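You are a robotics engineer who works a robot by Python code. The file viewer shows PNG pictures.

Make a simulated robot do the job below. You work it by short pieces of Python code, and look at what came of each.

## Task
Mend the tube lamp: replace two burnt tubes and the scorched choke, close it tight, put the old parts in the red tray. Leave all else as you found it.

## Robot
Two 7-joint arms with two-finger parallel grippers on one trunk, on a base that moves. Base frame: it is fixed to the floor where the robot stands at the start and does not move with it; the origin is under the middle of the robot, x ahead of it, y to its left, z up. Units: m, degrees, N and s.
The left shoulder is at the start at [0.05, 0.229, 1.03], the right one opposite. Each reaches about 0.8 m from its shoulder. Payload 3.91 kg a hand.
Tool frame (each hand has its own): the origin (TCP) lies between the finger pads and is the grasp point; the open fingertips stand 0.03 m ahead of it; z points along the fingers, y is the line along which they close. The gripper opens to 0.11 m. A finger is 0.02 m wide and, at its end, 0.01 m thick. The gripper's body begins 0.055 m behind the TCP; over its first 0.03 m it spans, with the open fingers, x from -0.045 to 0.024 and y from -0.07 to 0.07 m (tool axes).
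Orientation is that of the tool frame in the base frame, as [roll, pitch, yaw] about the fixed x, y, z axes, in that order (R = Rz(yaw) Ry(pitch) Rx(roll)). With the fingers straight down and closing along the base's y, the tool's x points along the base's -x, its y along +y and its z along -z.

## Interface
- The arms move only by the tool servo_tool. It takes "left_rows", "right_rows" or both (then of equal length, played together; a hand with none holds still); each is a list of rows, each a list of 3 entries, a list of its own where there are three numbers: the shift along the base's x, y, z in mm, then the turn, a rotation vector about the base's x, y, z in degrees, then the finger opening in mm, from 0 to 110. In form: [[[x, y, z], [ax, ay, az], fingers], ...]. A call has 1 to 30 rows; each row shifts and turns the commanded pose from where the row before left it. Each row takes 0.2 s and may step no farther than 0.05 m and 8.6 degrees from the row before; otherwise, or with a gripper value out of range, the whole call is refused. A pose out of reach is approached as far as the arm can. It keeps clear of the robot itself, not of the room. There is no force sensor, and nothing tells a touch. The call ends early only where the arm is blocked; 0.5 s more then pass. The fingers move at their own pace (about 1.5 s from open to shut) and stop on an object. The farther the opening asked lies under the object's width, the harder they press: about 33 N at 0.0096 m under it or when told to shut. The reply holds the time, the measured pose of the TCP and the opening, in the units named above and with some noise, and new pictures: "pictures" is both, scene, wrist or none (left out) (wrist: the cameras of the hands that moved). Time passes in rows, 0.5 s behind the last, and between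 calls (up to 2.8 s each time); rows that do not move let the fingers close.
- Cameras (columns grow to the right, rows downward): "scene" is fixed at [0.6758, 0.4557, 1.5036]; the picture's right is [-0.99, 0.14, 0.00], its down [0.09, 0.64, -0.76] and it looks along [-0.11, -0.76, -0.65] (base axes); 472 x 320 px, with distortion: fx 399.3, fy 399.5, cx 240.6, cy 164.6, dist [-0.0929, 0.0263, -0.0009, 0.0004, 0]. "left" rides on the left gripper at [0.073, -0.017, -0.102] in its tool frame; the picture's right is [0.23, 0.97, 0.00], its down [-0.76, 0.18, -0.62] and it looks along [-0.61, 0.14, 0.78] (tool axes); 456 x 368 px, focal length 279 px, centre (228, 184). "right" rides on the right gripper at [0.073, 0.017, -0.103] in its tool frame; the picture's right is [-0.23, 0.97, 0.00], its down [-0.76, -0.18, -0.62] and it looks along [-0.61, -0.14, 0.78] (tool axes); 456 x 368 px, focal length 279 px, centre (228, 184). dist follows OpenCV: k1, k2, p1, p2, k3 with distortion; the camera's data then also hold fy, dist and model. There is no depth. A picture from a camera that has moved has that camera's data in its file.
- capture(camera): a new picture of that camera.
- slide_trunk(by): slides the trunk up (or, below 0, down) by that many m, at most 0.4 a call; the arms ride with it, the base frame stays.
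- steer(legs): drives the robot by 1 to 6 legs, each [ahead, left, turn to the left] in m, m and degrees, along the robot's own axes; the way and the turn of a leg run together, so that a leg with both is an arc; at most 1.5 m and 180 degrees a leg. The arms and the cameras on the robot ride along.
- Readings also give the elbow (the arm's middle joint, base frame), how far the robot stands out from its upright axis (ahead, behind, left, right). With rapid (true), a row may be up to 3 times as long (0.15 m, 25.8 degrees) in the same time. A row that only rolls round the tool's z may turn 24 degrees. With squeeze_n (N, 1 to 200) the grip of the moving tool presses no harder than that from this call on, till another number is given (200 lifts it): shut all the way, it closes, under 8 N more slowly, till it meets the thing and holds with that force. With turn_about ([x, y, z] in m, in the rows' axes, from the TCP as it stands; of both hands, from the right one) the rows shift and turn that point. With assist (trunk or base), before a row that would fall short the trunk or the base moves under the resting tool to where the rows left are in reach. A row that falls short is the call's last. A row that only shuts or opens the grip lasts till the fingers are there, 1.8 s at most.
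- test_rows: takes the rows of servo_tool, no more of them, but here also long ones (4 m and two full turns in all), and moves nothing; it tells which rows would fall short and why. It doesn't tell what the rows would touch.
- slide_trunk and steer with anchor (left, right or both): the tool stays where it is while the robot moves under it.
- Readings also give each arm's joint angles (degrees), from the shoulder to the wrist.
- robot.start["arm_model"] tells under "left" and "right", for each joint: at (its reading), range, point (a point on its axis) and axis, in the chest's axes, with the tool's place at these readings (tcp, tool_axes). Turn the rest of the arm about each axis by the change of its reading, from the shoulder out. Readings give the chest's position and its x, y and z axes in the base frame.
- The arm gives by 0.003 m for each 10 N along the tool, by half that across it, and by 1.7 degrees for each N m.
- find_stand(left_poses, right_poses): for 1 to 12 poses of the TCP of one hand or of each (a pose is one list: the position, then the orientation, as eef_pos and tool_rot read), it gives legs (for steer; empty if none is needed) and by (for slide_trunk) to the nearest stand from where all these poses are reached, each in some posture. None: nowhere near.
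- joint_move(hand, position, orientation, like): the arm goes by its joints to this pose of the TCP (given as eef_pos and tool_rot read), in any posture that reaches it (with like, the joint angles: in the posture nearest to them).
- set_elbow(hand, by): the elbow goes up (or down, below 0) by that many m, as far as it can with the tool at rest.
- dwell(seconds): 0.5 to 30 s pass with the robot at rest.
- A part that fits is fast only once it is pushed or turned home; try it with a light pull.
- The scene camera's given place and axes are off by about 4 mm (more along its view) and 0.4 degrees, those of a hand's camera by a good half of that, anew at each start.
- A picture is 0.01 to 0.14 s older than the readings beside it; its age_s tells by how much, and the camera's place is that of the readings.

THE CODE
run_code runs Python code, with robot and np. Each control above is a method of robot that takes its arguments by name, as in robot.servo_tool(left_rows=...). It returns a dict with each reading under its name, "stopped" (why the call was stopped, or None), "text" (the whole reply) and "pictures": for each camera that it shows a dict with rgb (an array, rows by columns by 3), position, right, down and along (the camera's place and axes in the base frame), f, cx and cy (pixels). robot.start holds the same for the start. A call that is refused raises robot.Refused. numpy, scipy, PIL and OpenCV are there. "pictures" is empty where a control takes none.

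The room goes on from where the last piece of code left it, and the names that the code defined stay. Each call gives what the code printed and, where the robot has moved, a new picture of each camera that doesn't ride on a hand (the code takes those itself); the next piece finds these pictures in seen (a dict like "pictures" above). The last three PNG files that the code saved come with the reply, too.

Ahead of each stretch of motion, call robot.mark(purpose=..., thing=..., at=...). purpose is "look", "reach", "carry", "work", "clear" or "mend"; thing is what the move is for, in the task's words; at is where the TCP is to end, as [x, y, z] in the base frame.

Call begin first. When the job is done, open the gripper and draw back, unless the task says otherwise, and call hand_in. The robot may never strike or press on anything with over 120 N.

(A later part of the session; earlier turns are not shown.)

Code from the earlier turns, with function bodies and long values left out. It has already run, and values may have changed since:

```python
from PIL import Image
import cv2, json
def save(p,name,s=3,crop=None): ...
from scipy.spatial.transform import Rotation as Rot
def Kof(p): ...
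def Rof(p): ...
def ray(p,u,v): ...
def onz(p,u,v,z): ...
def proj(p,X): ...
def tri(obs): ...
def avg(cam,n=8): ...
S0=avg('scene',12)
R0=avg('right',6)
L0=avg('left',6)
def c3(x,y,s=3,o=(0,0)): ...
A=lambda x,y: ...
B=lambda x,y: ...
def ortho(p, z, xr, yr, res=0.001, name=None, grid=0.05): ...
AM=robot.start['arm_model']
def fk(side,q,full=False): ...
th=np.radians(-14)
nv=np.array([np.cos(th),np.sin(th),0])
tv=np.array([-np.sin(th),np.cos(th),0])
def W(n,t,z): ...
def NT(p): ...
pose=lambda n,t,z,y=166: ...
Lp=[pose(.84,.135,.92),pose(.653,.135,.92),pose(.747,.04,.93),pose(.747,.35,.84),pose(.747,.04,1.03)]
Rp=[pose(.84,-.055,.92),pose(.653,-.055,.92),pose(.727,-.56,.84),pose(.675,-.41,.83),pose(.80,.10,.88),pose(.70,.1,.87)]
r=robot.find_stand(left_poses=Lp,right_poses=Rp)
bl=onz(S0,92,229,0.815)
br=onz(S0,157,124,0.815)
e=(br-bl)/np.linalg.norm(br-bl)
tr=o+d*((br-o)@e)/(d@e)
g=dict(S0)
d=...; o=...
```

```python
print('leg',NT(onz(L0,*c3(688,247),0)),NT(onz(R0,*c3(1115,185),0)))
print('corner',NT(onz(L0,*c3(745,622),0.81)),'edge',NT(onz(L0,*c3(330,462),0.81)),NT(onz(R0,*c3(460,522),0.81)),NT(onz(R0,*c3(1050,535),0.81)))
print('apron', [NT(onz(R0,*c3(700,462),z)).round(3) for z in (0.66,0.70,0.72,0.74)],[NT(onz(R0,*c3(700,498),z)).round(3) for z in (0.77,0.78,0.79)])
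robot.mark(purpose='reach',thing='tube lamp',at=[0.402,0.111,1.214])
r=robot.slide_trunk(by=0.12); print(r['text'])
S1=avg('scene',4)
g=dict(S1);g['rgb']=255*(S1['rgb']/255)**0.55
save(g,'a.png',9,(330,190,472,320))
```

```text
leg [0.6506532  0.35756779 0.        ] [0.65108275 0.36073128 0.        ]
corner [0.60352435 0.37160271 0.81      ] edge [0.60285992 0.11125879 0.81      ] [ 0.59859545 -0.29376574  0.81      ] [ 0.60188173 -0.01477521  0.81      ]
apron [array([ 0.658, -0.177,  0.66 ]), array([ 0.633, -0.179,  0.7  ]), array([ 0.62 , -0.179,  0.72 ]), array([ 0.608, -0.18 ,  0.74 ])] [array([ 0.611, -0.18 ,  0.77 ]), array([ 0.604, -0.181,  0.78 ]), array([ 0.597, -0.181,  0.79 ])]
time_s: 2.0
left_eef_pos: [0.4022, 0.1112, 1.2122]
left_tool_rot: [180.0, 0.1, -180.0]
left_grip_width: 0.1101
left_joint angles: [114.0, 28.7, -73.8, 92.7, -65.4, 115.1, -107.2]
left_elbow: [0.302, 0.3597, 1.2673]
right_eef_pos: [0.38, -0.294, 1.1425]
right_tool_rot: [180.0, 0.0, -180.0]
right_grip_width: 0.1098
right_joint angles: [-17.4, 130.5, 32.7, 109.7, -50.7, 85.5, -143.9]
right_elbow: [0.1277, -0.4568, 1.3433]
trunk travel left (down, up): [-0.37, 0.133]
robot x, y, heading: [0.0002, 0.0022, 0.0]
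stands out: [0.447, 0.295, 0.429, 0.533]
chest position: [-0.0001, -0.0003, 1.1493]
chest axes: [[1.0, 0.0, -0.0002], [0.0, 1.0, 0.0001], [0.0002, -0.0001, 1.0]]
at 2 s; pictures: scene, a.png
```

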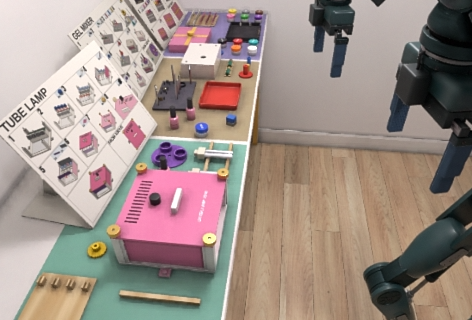

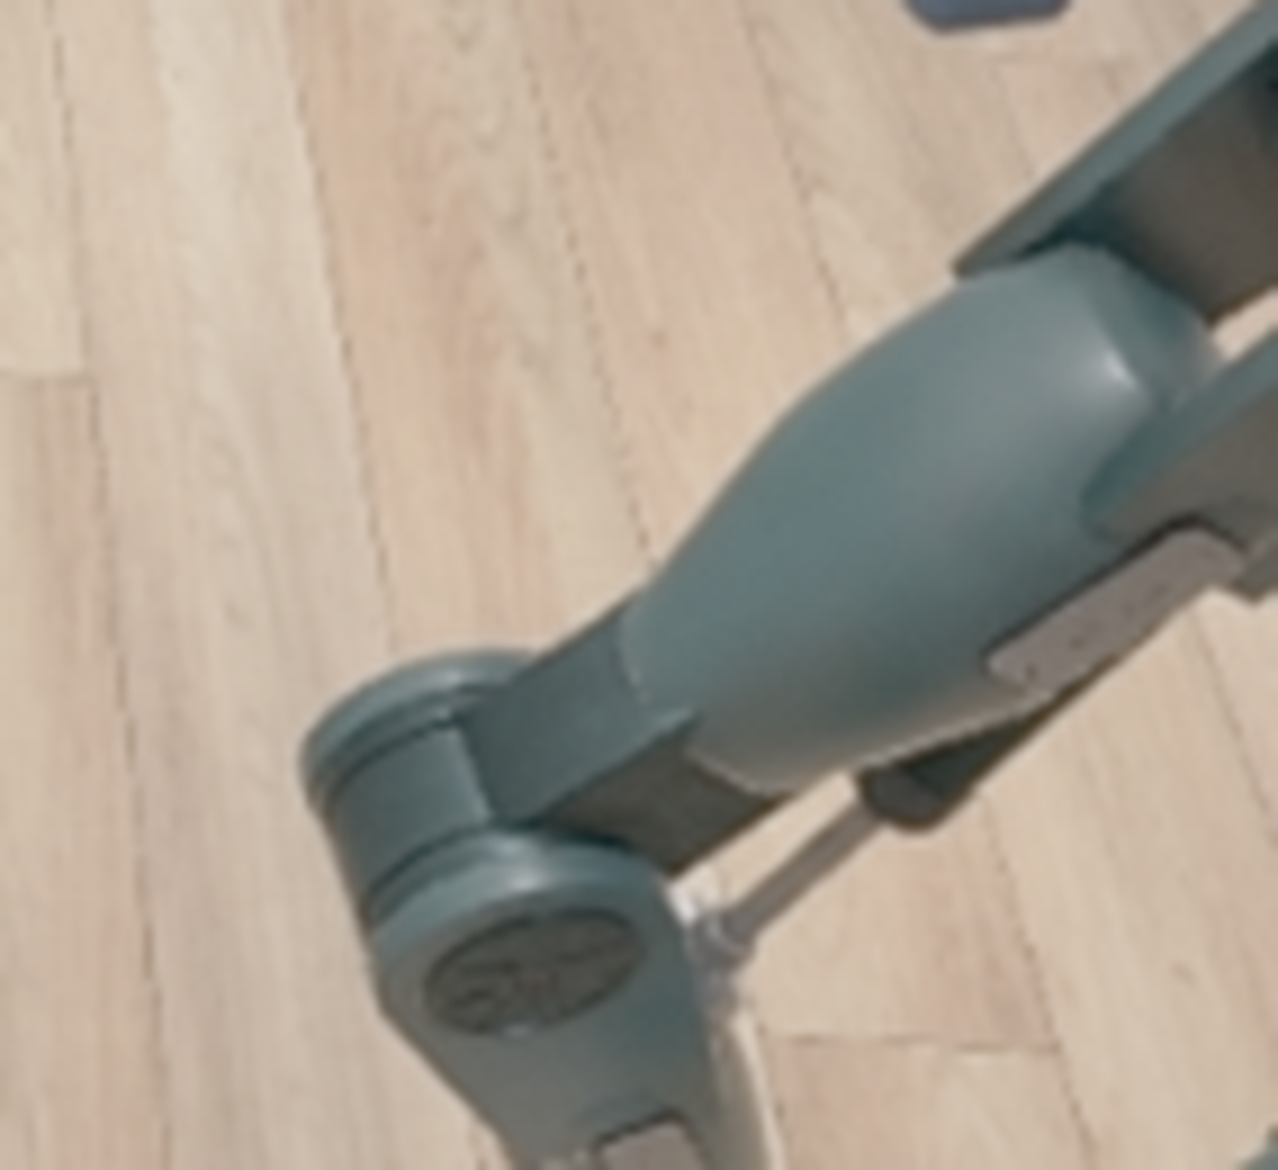

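```python
robot.mark(purpose='reach',thing='tube lamp',at=list(W(0.672,0.11,1.212)))
r=robot.steer(legs=[[0.268,-0.033,-14]]); print(r['text'])
L1=avg('left',6);R1=avg('right',6)
save(L1,'a.png',3);save(R1,'b.png',3)
```

```text
time_s: 4.3
left_eef_pos: [0.6775, -0.0554, 1.2147]
left_tool_rot: [-179.9, 0.1, 165.9]
left_grip_width: 0.1101
left_joint angles: [114.0, 28.6, -73.7, 92.7, -65.4, 115.2, -107.3]
left_elbow: [0.6446, 0.2139, 1.269]
right_eef_pos: [0.5582, -0.4413, 1.144]
right_tool_rot: [180.0, 0.0, 166.0]
right_grip_width: 0.1098
right_joint angles: [-17.4, 130.6, 32.7, 109.7, -50.7, 85.6, -144.0]
right_elbow: [0.275, -0.5388, 1.3425]
trunk travel left (down, up): [-0.369, 0.134]
robot x, y, heading: [0.2602, -0.0627, -14.1]
stands out: [0.447, 0.295, 0.428, 0.533]
chest position: [0.2605, -0.0646, 1.1496]
chest axes: [[0.9703, -0.2418, -0.0004], [0.2418, 0.9703, 0.0002], [0.0003, -0.0003, 1.0]]
at 4 s; pictures: scene, a.png, b.png
```

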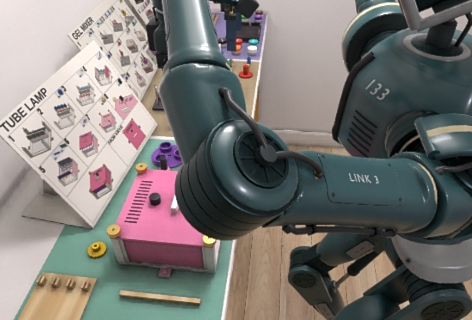

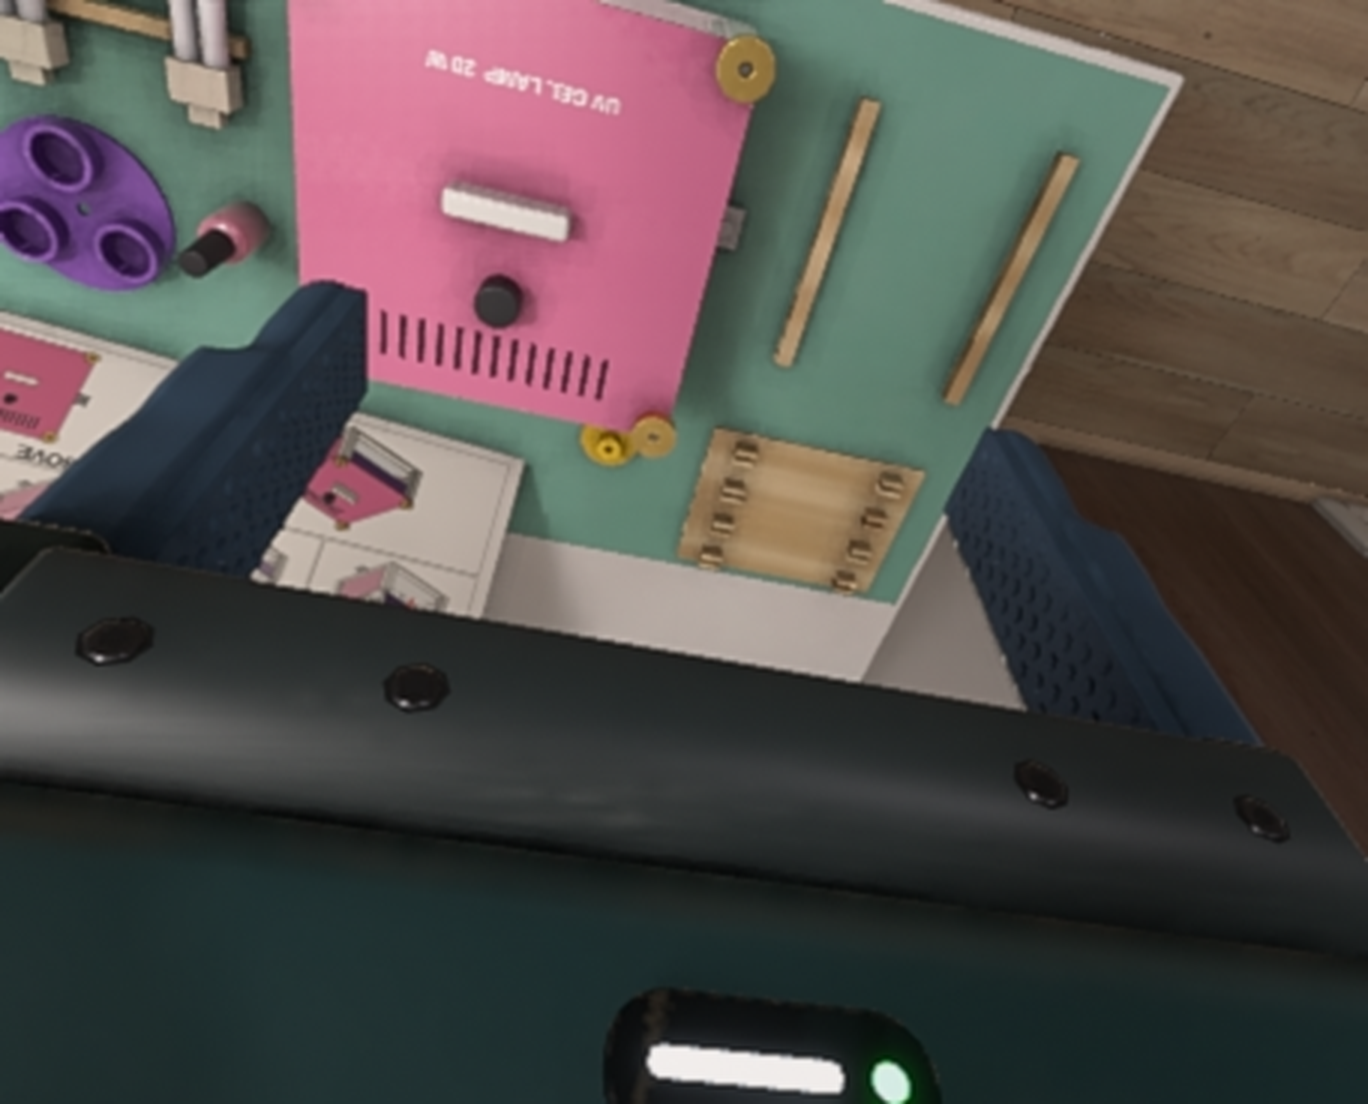

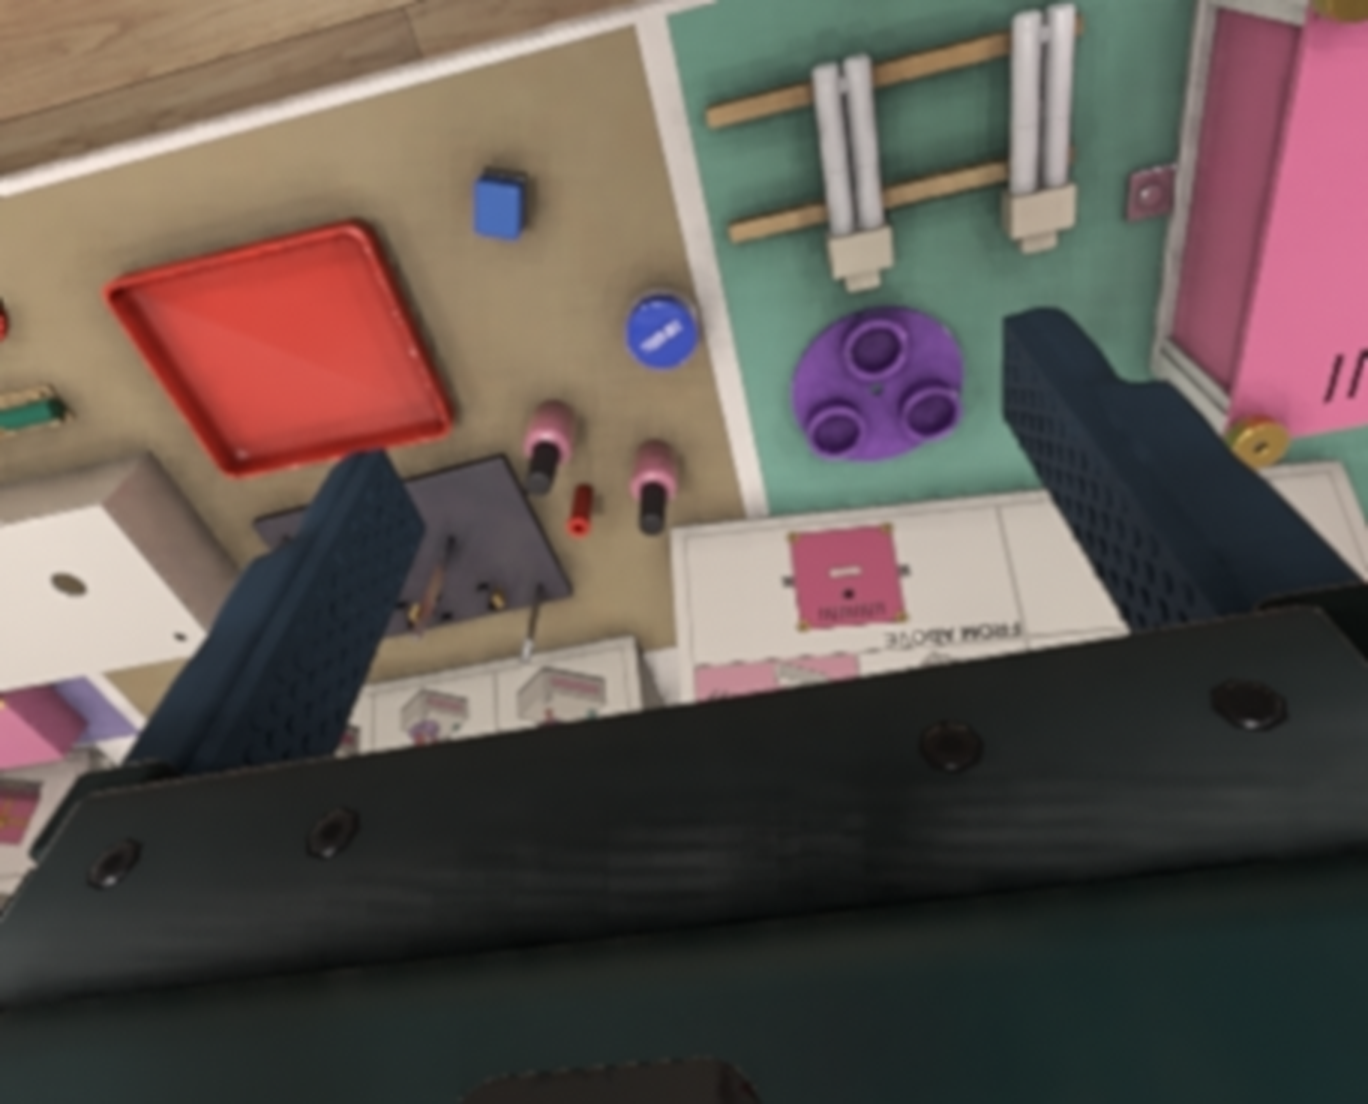

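```python
def toNT(p):
    q=dict(p); M=np.array([nv,tv,[0,0,1]])
    for k in ['position','right','down','along']: q[k]=M@np.array(p[k],float)
    return q
s0,l0,r0,l1,r1=[toNT(p) for p in (S0,L0,R0,L1,R1)]
np.set_printoptions(precision=4,suppress=True,linewidth=150)
print('nutFL',tri([(l1,*c3(745,68)),(s0,*A(976,826))]))
print('nutBL',tri([(l1,*c3(653,437)),(s0,*A(304,768))]))
print('nutBR',tri([(r1,*c3(1259,445)),(s0,*A(499,324))]))
print('knob',tri([(l1,*c3(497,304)),(s0,*A(594,535))]))
print('purple hole',tri([(l1,*c3(84,208)),(r1,*c3(877,389))]))
print('tube tip',tri([(l1,*c3(204,125)),(r1,*c3(1038,250))]))
print('matcorner',tri([(r0,*c3(476,538)),(r1,*c3(668,16))]))
print('batten',tri([(r0,*c3(502,618)),(r1,*c3(709,120))]),tri([(r0,*c3(513,690)),(r1,*c3(730,236))]))
print('table corner',tri([(l0,*c3(745,622)),(l1,*c3(1184,77))]))
print('rail',tri([(l0,*c3(476,597)),(l1,*c3(871,101))]))
ortho(l1,0.81,(0.58,1.05),(-0.25,0.42),0.0005,'a.png')
ortho(r1,0.81,(0.58,0.95),(-0.68,0.02),0.0005,'b.png')
ortho(l1,0.905,(0.62,0.88),(-0.08,0.18),0.00025,'c.png',0.02)
```

```text
nutFL (array([0.651 , 0.1316, 0.9171]), [1.4, 1.4])
nutBL (array([0.838 , 0.1305, 0.9139]), [3.6, 3.6])
nutBR (array([ 0.8389, -0.0628,  0.9105]), [4.5, 4.5])
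knob (array([0.7775, 0.0403, 0.9223]), [3.9, 3.9])
purple hole (array([ 0.825 , -0.2199,  0.8004]), [0.7, 0.7])
tube tip (array([ 0.7551, -0.1361,  0.8195]), [0.4, 0.4])
matcorner (array([ 0.6184, -0.2936,  0.7956]), [1.8, 1.8])
batten (array([ 0.6625, -0.2841,  0.8062]), [1.8, 1.8]) (array([ 0.7183, -0.2849,  0.8054]), [2.0, 2.0])
table corner (array([0.6152, 0.3788, 0.7951]), [0.4, 0.4])
rail (array([0.6637, 0.2133, 0.8069]), [0.3, 0.3])
at 4 s; pictures: a.png, b.png, c.png
```

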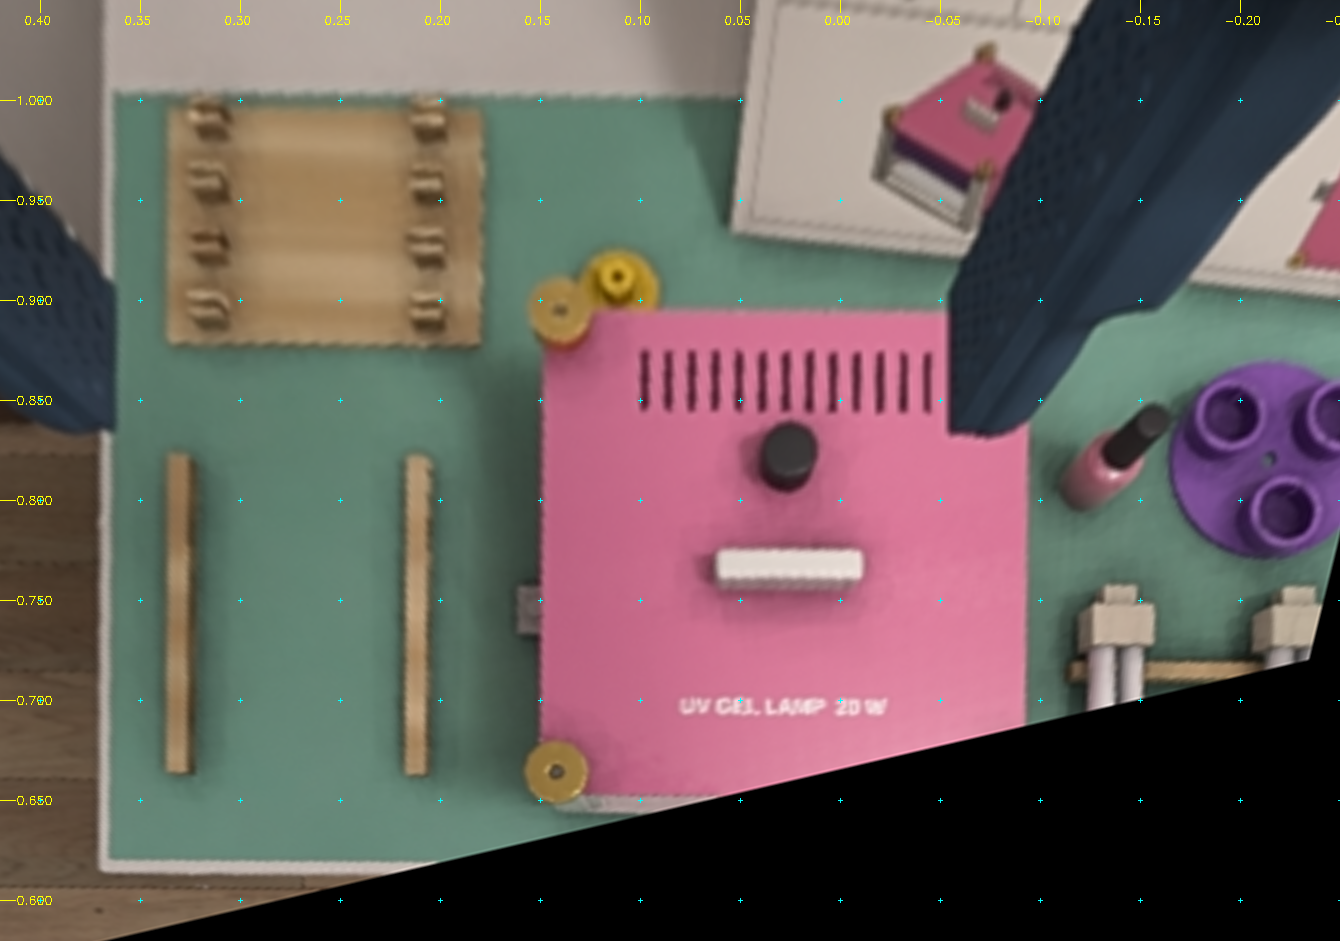

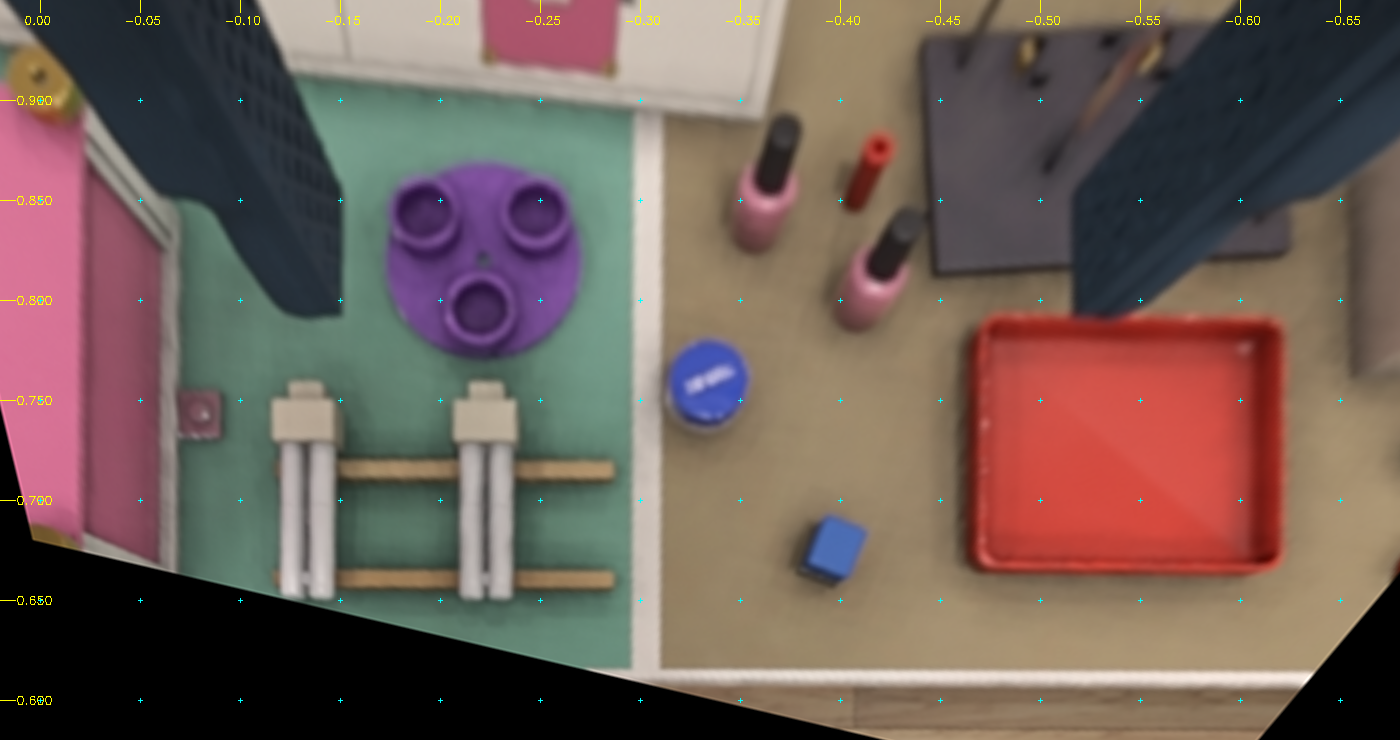

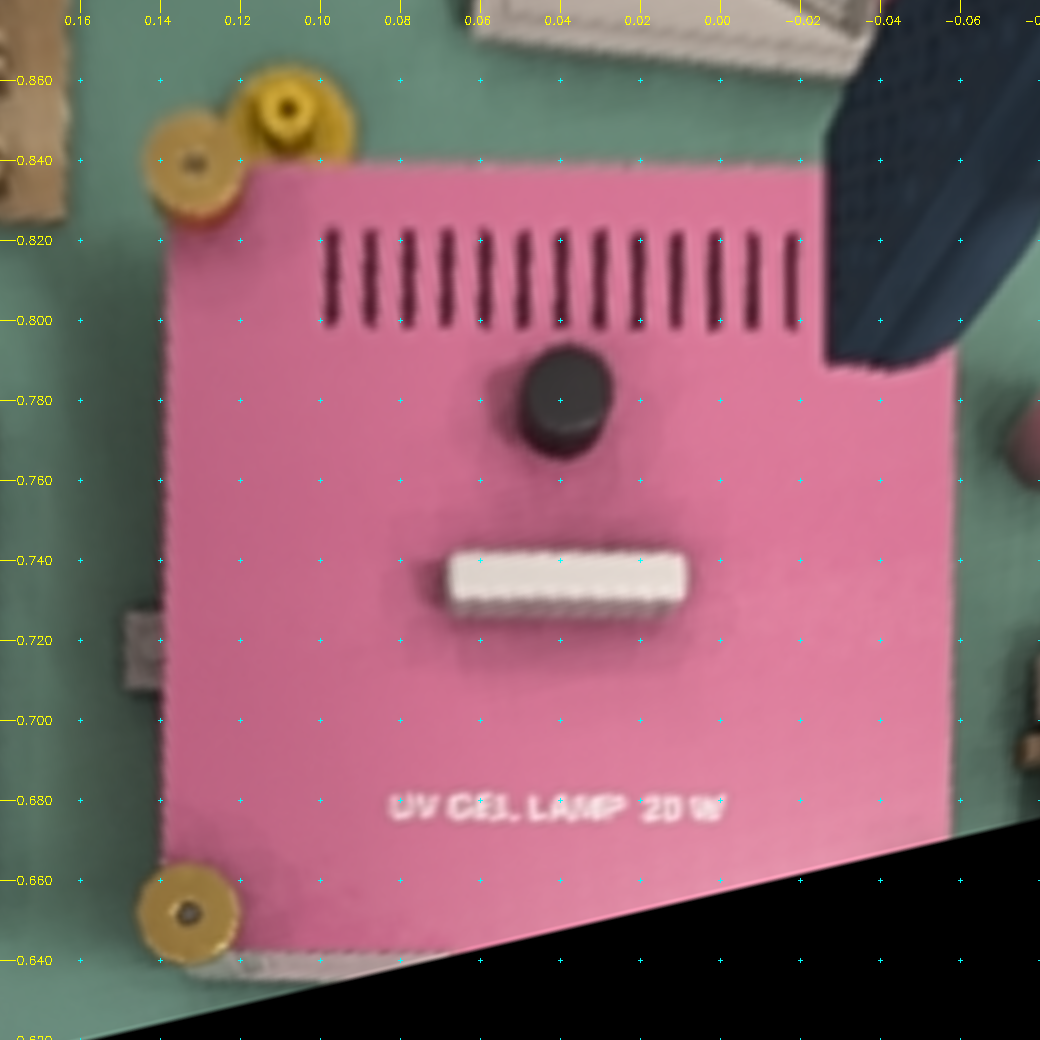

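```python
Mb=np.array([nv,tv,[0,0,1.]])   # base -> bench
def Rpsi(psi,tilt=(0,0,0)): 
    return Rot.from_rotvec(np.radians(tilt)).as_matrix()@Rot.from_euler('xyz',[180,0,180+psi],degrees=True).as_matrix()
def rd(r,side): 
    return Mb@np.array(r[side+'_eef_pos']), Mb@Rot.from_euler('xyz',r[side+'_tool_rot'],degrees=True).as_matrix()
def meas(side,n=6):
    rs=[robot.capture(camera=side) for _ in range(n)]
    ps=[rd(r,side) for r in rs]
    return np.mean([p[0] for p in ps],0), Rot.from_matrix([p[1] for p in ps]).mean().as_matrix(), np.std([p[0] for p in ps],0)
c=robot.capture(camera='left'); print(c.keys()); print(c['text'])
```

```text
dict_keys(['stopped', 'text', 'taken', 'pictures'])
taken
at 4 s; pictures: none, as the robot has not moved
```

```python
for side in ['left','right']:
    ps=[robot.capture(camera=side)['pictures'][side] for _ in range(5)]
    print(np.array([np.r_[p['position'],p['along']] for p in ps]))
    P_,R_=np.array(r[side+'_eef_pos']),Rot.from_euler('xyz',r[side+'_tool_rot'],degrees=True).as_matrix()
    print(R_.T@(ps[0]['position']-P_), Rof(ps[0])@R_)
print(r['left_eef_pos'],r['left_tool_rot'])
```

```text
[[ 0.602  -0.0535  1.3164  0.6236 -0.0097 -0.7817]
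 [ 0.602  -0.0535  1.3164  0.6236 -0.0097 -0.7817]
 [ 0.602  -0.0535  1.3164  0.6236 -0.0097 -0.7817]
 [ 0.602  -0.0535  1.3164  0.6236 -0.0097 -0.7817]
 [ 0.602  -0.0535  1.3164  0.6236 -0.0097 -0.7817]]
[ 0.0735 -0.0167 -0.1018] [[ 0.229   0.9734 -0.0017]
 [-0.7619  0.1782 -0.6227]
 [-0.6058  0.1439  0.7825]]
[[ 0.4914 -0.4072  1.247   0.552  -0.286  -0.7833]
 [ 0.4914 -0.4072  1.247   0.552  -0.286  -0.7833]
 [ 0.4914 -0.4072  1.247   0.552  -0.286  -0.7833]
 [ 0.4914 -0.4072  1.247   0.552  -0.286  -0.7833]
 [ 0.4914 -0.4072  1.247   0.552  -0.286  -0.7833]]
[ 0.0731  0.0169 -0.103 ] [[-0.2287  0.9734  0.0023]
 [-0.7629 -0.1778 -0.6216]
 [-0.6048 -0.144   0.7833]]
[0.6775, -0.0554, 1.2147] [-179.9, 0.1, 165.9]
at 4 s; pictures: none, as the robot has not moved
```

```python
CMD={}
for side in ['left','right']:
    p_,R_=rd(r,side); CMD[side]=dict(p=p_,R=Rpsi(-0.05),g=110.)
    print(side,p_)
LOG=[];VIEWS=[]
def psi_of(R):
    x=-R[:,0]; return np.degrees(np.arctan2(x[1],x[0]))
def plan(side,wps,st=None):
    """wps: dicts p (bench), turn (deg about z, relative) or R, g, v (m/row), n (rows); returns samples"""
    c=st or CMD[side]; p,R,g=c['p'].copy(),c['R'].copy(),c['g']; out=[]
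    for w in wps:
        p1=np.array(w['p'],float) if 'p' in w else p+np.array(w.get('d',(0,0,0)),float)
        if 'R' in w: rv=Rot.from_matrix(w['R']@R.T).as_rotvec()
        else: rv=np.radians([0,0,w.get('turn',0)])
        g1=w.get('g',g); d=np.linalg.norm(p1-p); a=np.degrees(np.linalg.norm(rv))
        amax=w.get('av',8.0)
        n=max(w.get('n',1),int(np.ceil(d/w.get('v',0.03)-1e-6)),int(np.ceil(a/amax-1e-6)))
        for i in range(1,n+1):
            s=i/n; out.append([p+(p1-p)*s,Rot.from_rotvec(rv*s).as_matrix()@R,(g1 if w.get('gnow') else g+(g1-g)*s),w.get('soft',0) if i==n else 0])
        p,R,g=p1,out[-1][1],g1
    # round marked corners
    P=[c['p']]+[o[0] for o in out]
    for i,o in enumerate(out[:-1]):
        if o[3]: o[0]=(P[i]+2*P[i+1]+P[i+2])/4
    return out
def torows(side,S):
    c=CMD[side];p,R=c['p'],c['R'];rows=[]
    for q,Q,g,_ in S:
        rows.append([list(np.round(Mb.T@(q-p)*1000,3)),list(np.round(Mb.T@np.degrees(Rot.from_matrix(Q@R.T).as_rotvec()),4)),float(round(g,2))]); p,R=q,Q
    return [[[float(x) for x in a],[float(x) for x in b],g] for a,b,g in rows]
def report(r,side):
    p,R=rd(r,side);c=CMD[side]
    e=np.degrees(Rot.from_matrix(R@c['R'].T).as_rotvec())
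    print(f"{side} t={r['time_s']} p={p.round(4)} err_mm={((p-c['p'])*1000).round(1)} psi={psi_of(R):.1f} rerr={e.round(1)} g={r[side+'_grip_width']*1000:.1f} q={r[side+'_joint angles']} ch={r['chest position'][2]}", ('STOP '+str(r['stopped'])) if r['stopped'] else '')
def go(left=None,right=None,quiet=False,test=False,**kw):
    global last
    S={s:plan(s,w) for s,w in (('left',left),('right',right)) if w}
    n=max(len(v) for v in S.values())
    for s in S: S[s]+= [S[s][-1]]*(n-len(S[s]))
    if test:
        t=robot.test_rows(**{s+'_rows':torows(s,S[s][:30]) for s in S}); print(n,'rows;',t['text']); return t
    for i in range(0,n,30):
        r=robot.servo_tool(**{s+'_rows':torows(s,S[s][i:i+30]) for s in S},**kw); last=r
        for s in S:
            e=S[s][i:i+30][-1]; CMD[s]=dict(p=e[0].copy(),R=e[1].copy(),g=e[2])
        LOG.append(r)
        if r['stopped']:
            for s in S: report(r,s)
            print(r['text']); raise RuntimeError('stopped')
    if not quiet:
        for s in S: report(r,s)
    return r
def mark(purpose,thing,at): robot.mark(purpose=purpose,thing=thing,at=[float(x) for x in Mb.T@np.array(at,float)])
def look(side,n=5,name=None,s=3,crop=None):
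    p=toNT(avg(side,n)); p['side']=side
    if side!='scene': p['tcp'],p['Rt']=rd(last,side); p['cmd']=dict(CMD[side]); p['g']=last[side+'_grip_width']
    VIEWS.append(p); p['id']=len(VIEWS)-1
    if name: save(p,name,s,crop or ((0,0,456,260) if side!='scene' else None))
    return p
last=r
mark('reach','knob',(0.778,0.04,0.925))
wp=[dict(p=(0.772,0.042,1.03),g=60,v=0.035,soft=1),dict(p=(0.778,0.040,0.985),g=46,v=0.02)]
go(left=wp,test=True)
go(left=wp)
l2=look('left',name='a.png')
```

```text
left [0.6708 0.1101 1.2147]
right [ 0.6484 -0.2932  1.144 ]
10 rows; every row is in reach
left t=6.8 p=[0.7761 0.0407 0.9851] err_mm=[-1.9  0.7  0.1] psi=0.1 rerr=[-0.1  0.2  0.2] g=46.1 q=[97.3, 16.1, -95.9, 78.6, -82.2, 87.7, -118.0] ch=1.1482
at 7 s; pictures: scene, a.png
```

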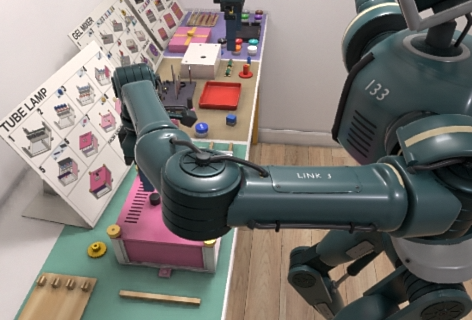

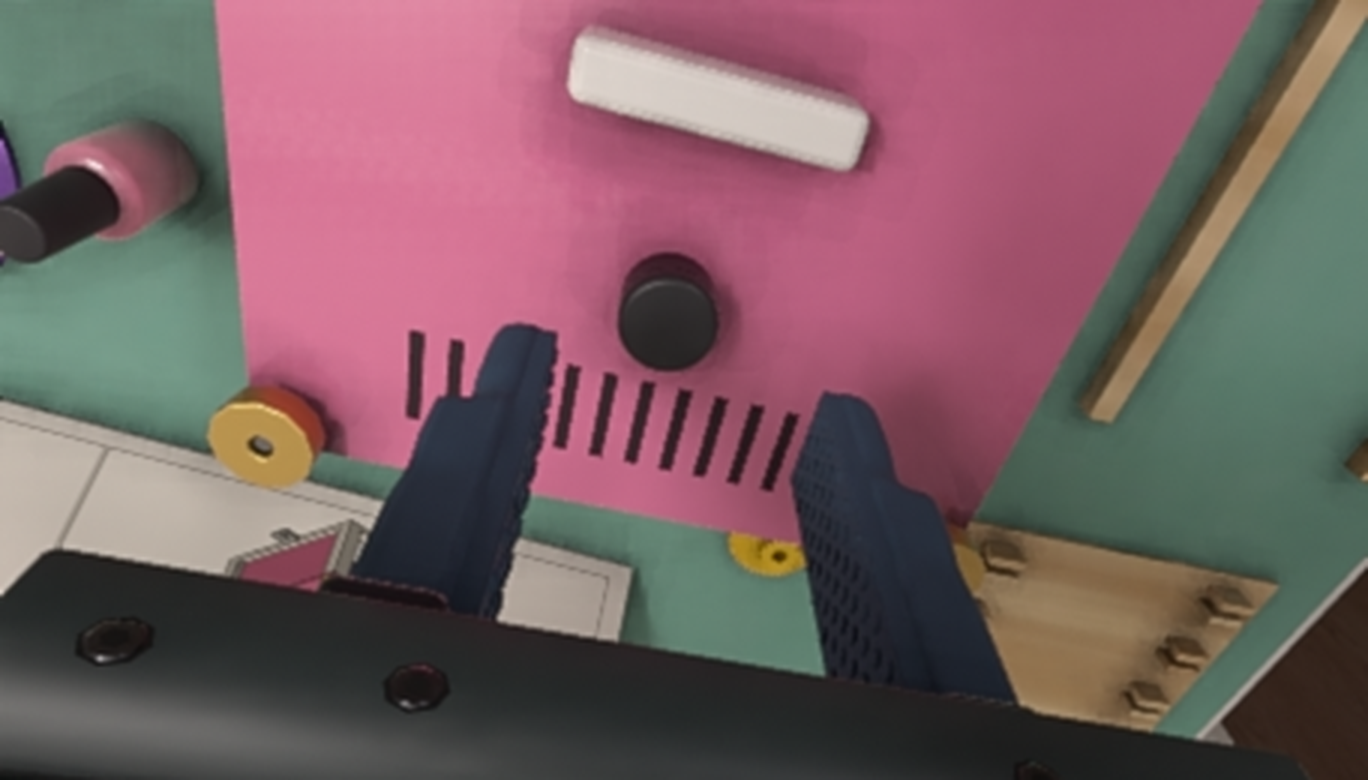

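```python
def zoom(p,name,c,half=30,s=12,gam=1.0,marks=None):
    u0,v0=int(round(c[0]))-half,int(round(c[1]))-half
    g=255*(np.clip(p['rgb'],0,255)/255)**gam
    M=np.array([[s,0,-u0*s+s/2-.5],[0,s,-v0*s+s/2-.5]],float)
    w=cv2.warpAffine(g.astype(np.float32),M,(2*half*s,2*half*s),flags=cv2.INTER_CUBIC)
    w=np.ascontiguousarray(np.clip(w,0,255).astype(np.uint8))
    for u in range((u0//10+1)*10,u0+2*half,10):
        x=int((u-u0)*s+s/2);cv2.line(w,(x,0),(x,10),(255,255,0),1);cv2.putText(w,str(u),(x-12,22),0,0.4,(255,255,0),1)
    for v in range((v0//10+1)*10,v0+2*half,10):
        y=int((v-v0)*s+s/2);cv2.line(w,(0,y),(10,y),(255,255,0),1);cv2.putText(w,str(v),(12,y+4),0,0.4,(255,255,0),1)
    if marks is not None:
        for u,v in marks: cv2.circle(w,(int((u-u0)*s+s/2),int((v-v0)*s+s/2)),1,(0,255,0),-1)
    if name: Image.fromarray(w).save(name)
    return w
def circ(c,r,n=40): 
    a=np.linspace(0,2*np.pi,n,endpoint=False); return np.array(c)+np.stack([r*np.cos(a),r*np.sin(a),0*a],1)
print('knob',tri([(l1,*c3(497,304.5)),(l2,*c3(668,324))]))
print('vent0 back',tri([(l1,*c3(383,353)),(l2,*c3(530,440))]))
print('handle',tri([(l1,*c3(505,214)),(l2,*c3(718,101))]))
print('nutBR',tri([(r1,*c3(1259,445)),(l2,*c3(260,443))]))
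print('nutBR',tri([(s0,*A(499,324)),(l2,*c3(260,443))]))
print('gear',tri([(l1,*c3(608,448)),(l2,*c3(779,555))]))
print('rail',tri([(l1,*c3(782,364)),(l2,*c3(1100,420))]))
a=ortho(l1,0.885,(0.70,0.87),(-0.08,0.16),0.00025,None,0.02)
b=ortho(l2,0.885,(0.70,0.87),(-0.08,0.16),0.00025,None,0.02)
Image.fromarray(np.vstack([a,b])).save('a.png')
```

```text
knob (array([0.7805, 0.0385, 0.9055]), [0.5, 0.5])
vent0 back (array([0.7493, 0.0177, 1.0252]), [6.1, 6.1])
handle (array([0.7334, 0.0383, 0.9098]), [0.8, 0.8])
nutBR (array([ 0.8397, -0.0575,  0.8997]), [1.5, 1.5])
nutBR (array([ 0.8337, -0.053 ,  0.9166]), [6.6, 6.6])
gear (array([0.9056, 0.1112, 0.817 ]), [0.9, 0.9])
rail (array([0.82  , 0.2106, 0.8123]), [0.7, 0.7])
at 7 s; pictures: a.png
```

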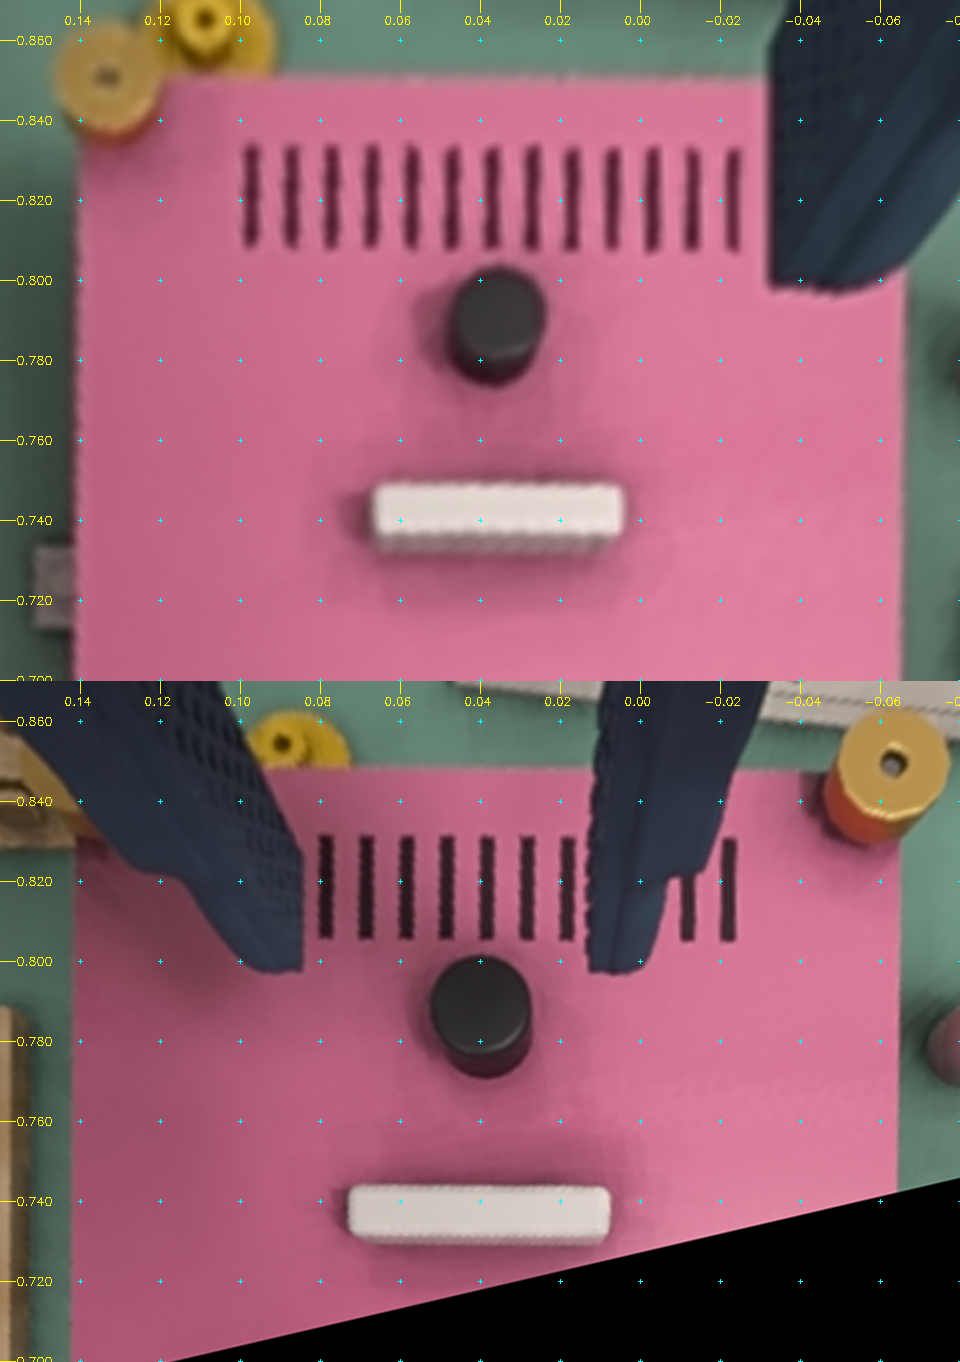

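```python
CMD['left']['p']+=np.array([-0.0015,0.0005,0])
mark('reach','knob',(0.7805,0.039,0.919))
go(left=[dict(p=(0.7805,0.039,0.945),g=40,v=0.02),dict(p=(0.7805,0.039,0.919),g=36,v=0.009)])
l3=look('left',name='a.png')
```

```text
left t=8.2 p=[0.7818 0.0395 0.9211] err_mm=[1.3 0.5 2.1] psi=0.1 rerr=[0.1 0.  0.1] g=35.5 q=[91.8, 15.1, -100.0, 77.2, -86.2, 81.1, -118.3] ch=1.1502
at 8 s; pictures: scene, a.png
```

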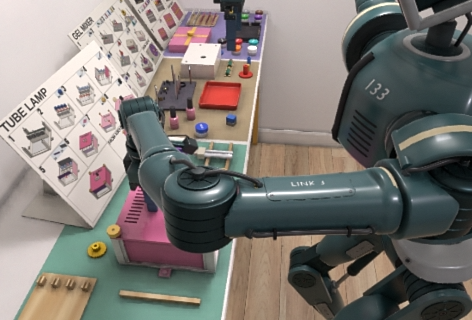

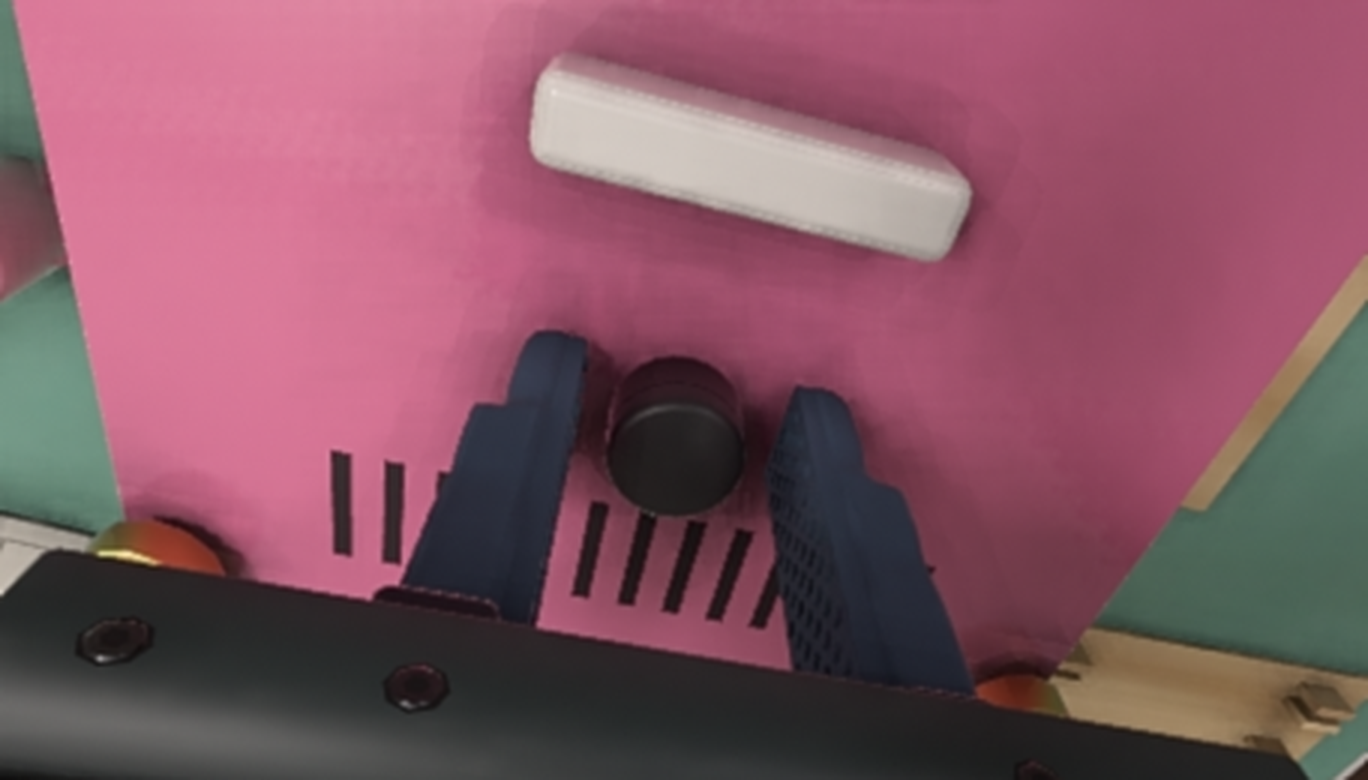

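```python
print('knob',tri([(l3,*c3(676,459)),(l2,*c3(668,324))]))
print('handle',tri([(l3,*c3(749,166)),(l2,*c3(718,101))]))
print('vent',tri([(l3,*c3(341,452)),(l2,*c3(417,331))]),tri([(l3,*c3(343,555)),(l2,*c3(412,418))]))
a=ortho(l2,0.885,(0.72,0.85),(-0.07,0.15),0.0002,None,0.01)
b=ortho(l3,0.885,(0.72,0.85),(-0.07,0.15),0.0002,None,0.01)
Image.fromarray(np.vstack([a,b])).save('a.png')
for v in (l2,l3): print(v['Rt'].T@(v['position']-v['tcp']), v['position'])
```

```text
knob (array([0.7806, 0.0385, 0.9041]), [0.0, 0.0])
handle (array([0.7345, 0.0384, 0.8996]), [0.2, 0.2])
vent (array([ 0.8031, -0.0211,  0.8886]), [0.1, 0.1]) (array([ 0.8285, -0.0214,  0.8887]), [0.1, 0.1])
[ 0.073  -0.0164 -0.1019] [0.7035 0.0243 1.0873]
[ 0.0749 -0.0164 -0.1024] [0.7069 0.0228 1.0235]
at 8 s; pictures: a.png
```

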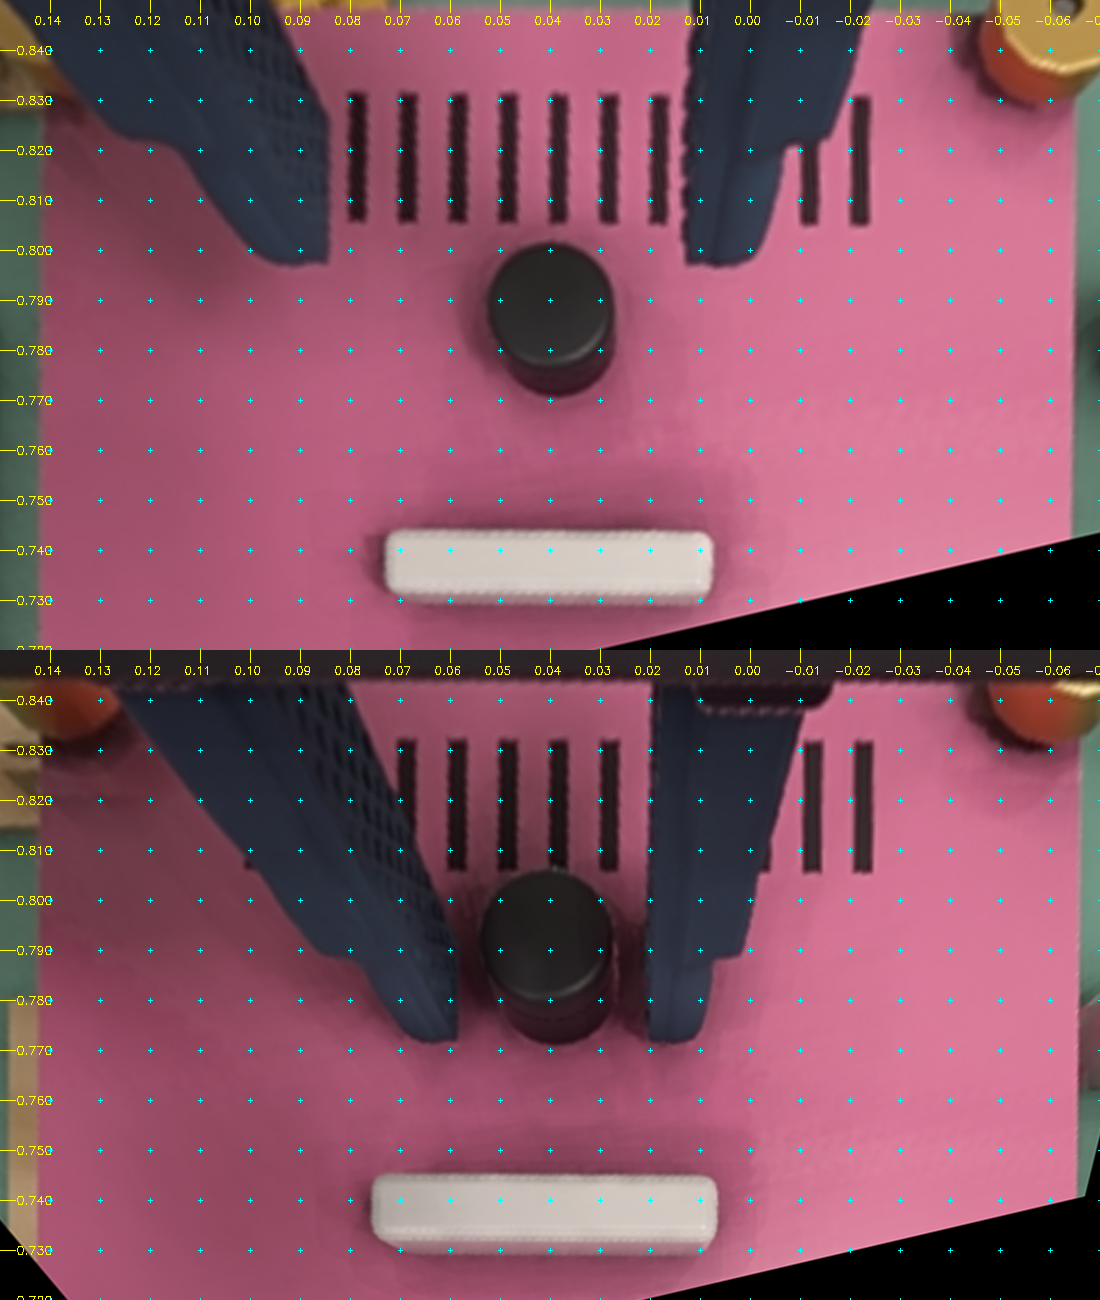

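```python
MOUNT={'left':[],'right':[]}
def addmount(p,r,side):
    t,R=rd(r,side); MOUNT[side].append((R.T@(p['position']-t), Rof(p)@R))
for v,rr in ((l0,robot.start),(l1,r),(l2,LOG[0]),(l3,LOG[1])): addmount(v,rr,'left')
for v,rr in ((r0,robot.start),(r1,r)): addmount(v,rr,'right')
def mount(side):
    return np.mean([m[0] for m in MOUNT[side]],0), Rot.from_matrix([m[1] for m in MOUNT[side]]).mean().as_matrix()
def tcp_of(p,side=None):
    o,C=mount(side or p['side']); R=Rot.from_matrix(Rof(p).T@C).as_matrix(); return p['position']-R@o,R
def look(side,n=4,name=None,s=3,crop=None,quiet=False):
    p=toNT(avg(side,n)); p['side']=side
    VIEWS.append(p); p['id']=len(VIEWS)-1
    if side!='scene':
        addmount(p,last,side); p['tcp'],p['Rt']=tcp_of(p); p['cmd']=dict(CMD[side]); p['g']=last[side+'_grip_width']
        e=np.degrees(Rot.from_matrix(p['Rt']@CMD[side]['R'].T).as_rotvec())
        if not quiet: print(f"  view {p['id']} {side} tcp={p['tcp'].round(4)} err={((p['tcp']-CMD[side]['p'])*1000).round(1)} psi={psi_of(p['Rt']):.1f} rerr={e.round(2)} g={p['g']*1000:.1f}")
    if name: save(p,name,s,crop or ((0,0,456,260) if side!='scene' else None))
    return p
go(left=[dict(g=0,gnow=1)])
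l4=look('left',name='a.png')
mark('work','knob',(0.7805,0.039,0.945))
go(left=[dict(d=(0,0,0.012),v=0.004),dict(d=(0,0,0.016),v=0.008)])
l5=look('left',name='b.png')
```

```text
left t=9.0 p=[0.7825 0.0381 0.9208] err_mm=[ 2.  -0.9  1.8] psi=0.1 rerr=[ 0.  -0.1  0.1] g=23.0 q=[91.8, 15.1, -100.0, 77.2, -86.4, 80.9, -118.2] ch=1.1501 
  view 2 left tcp=[0.7821 0.0392 0.9204] err=[1.6 0.2 1.4] psi=-0.0 rerr=[-0.03 -0.19  0.03] g=23.0
left t=10.4 p=[0.7815 0.0392 0.9468] err_mm=[ 1.   0.2 -0.2] psi=0.1 rerr=[0.1 0.  0.1] g=23.0 q=[94.1, 15.3, -98.5, 77.6, -84.6, 83.6, -118.3] ch=1.1501 
  view 3 left tcp=[0.7815 0.0379 0.9478] err=[ 1.  -1.1  0.8] psi=0.0 rerr=[ 0.02 -0.03  0.08] g=23.0
at 10 s; pictures: scene, a.png, b.png
```

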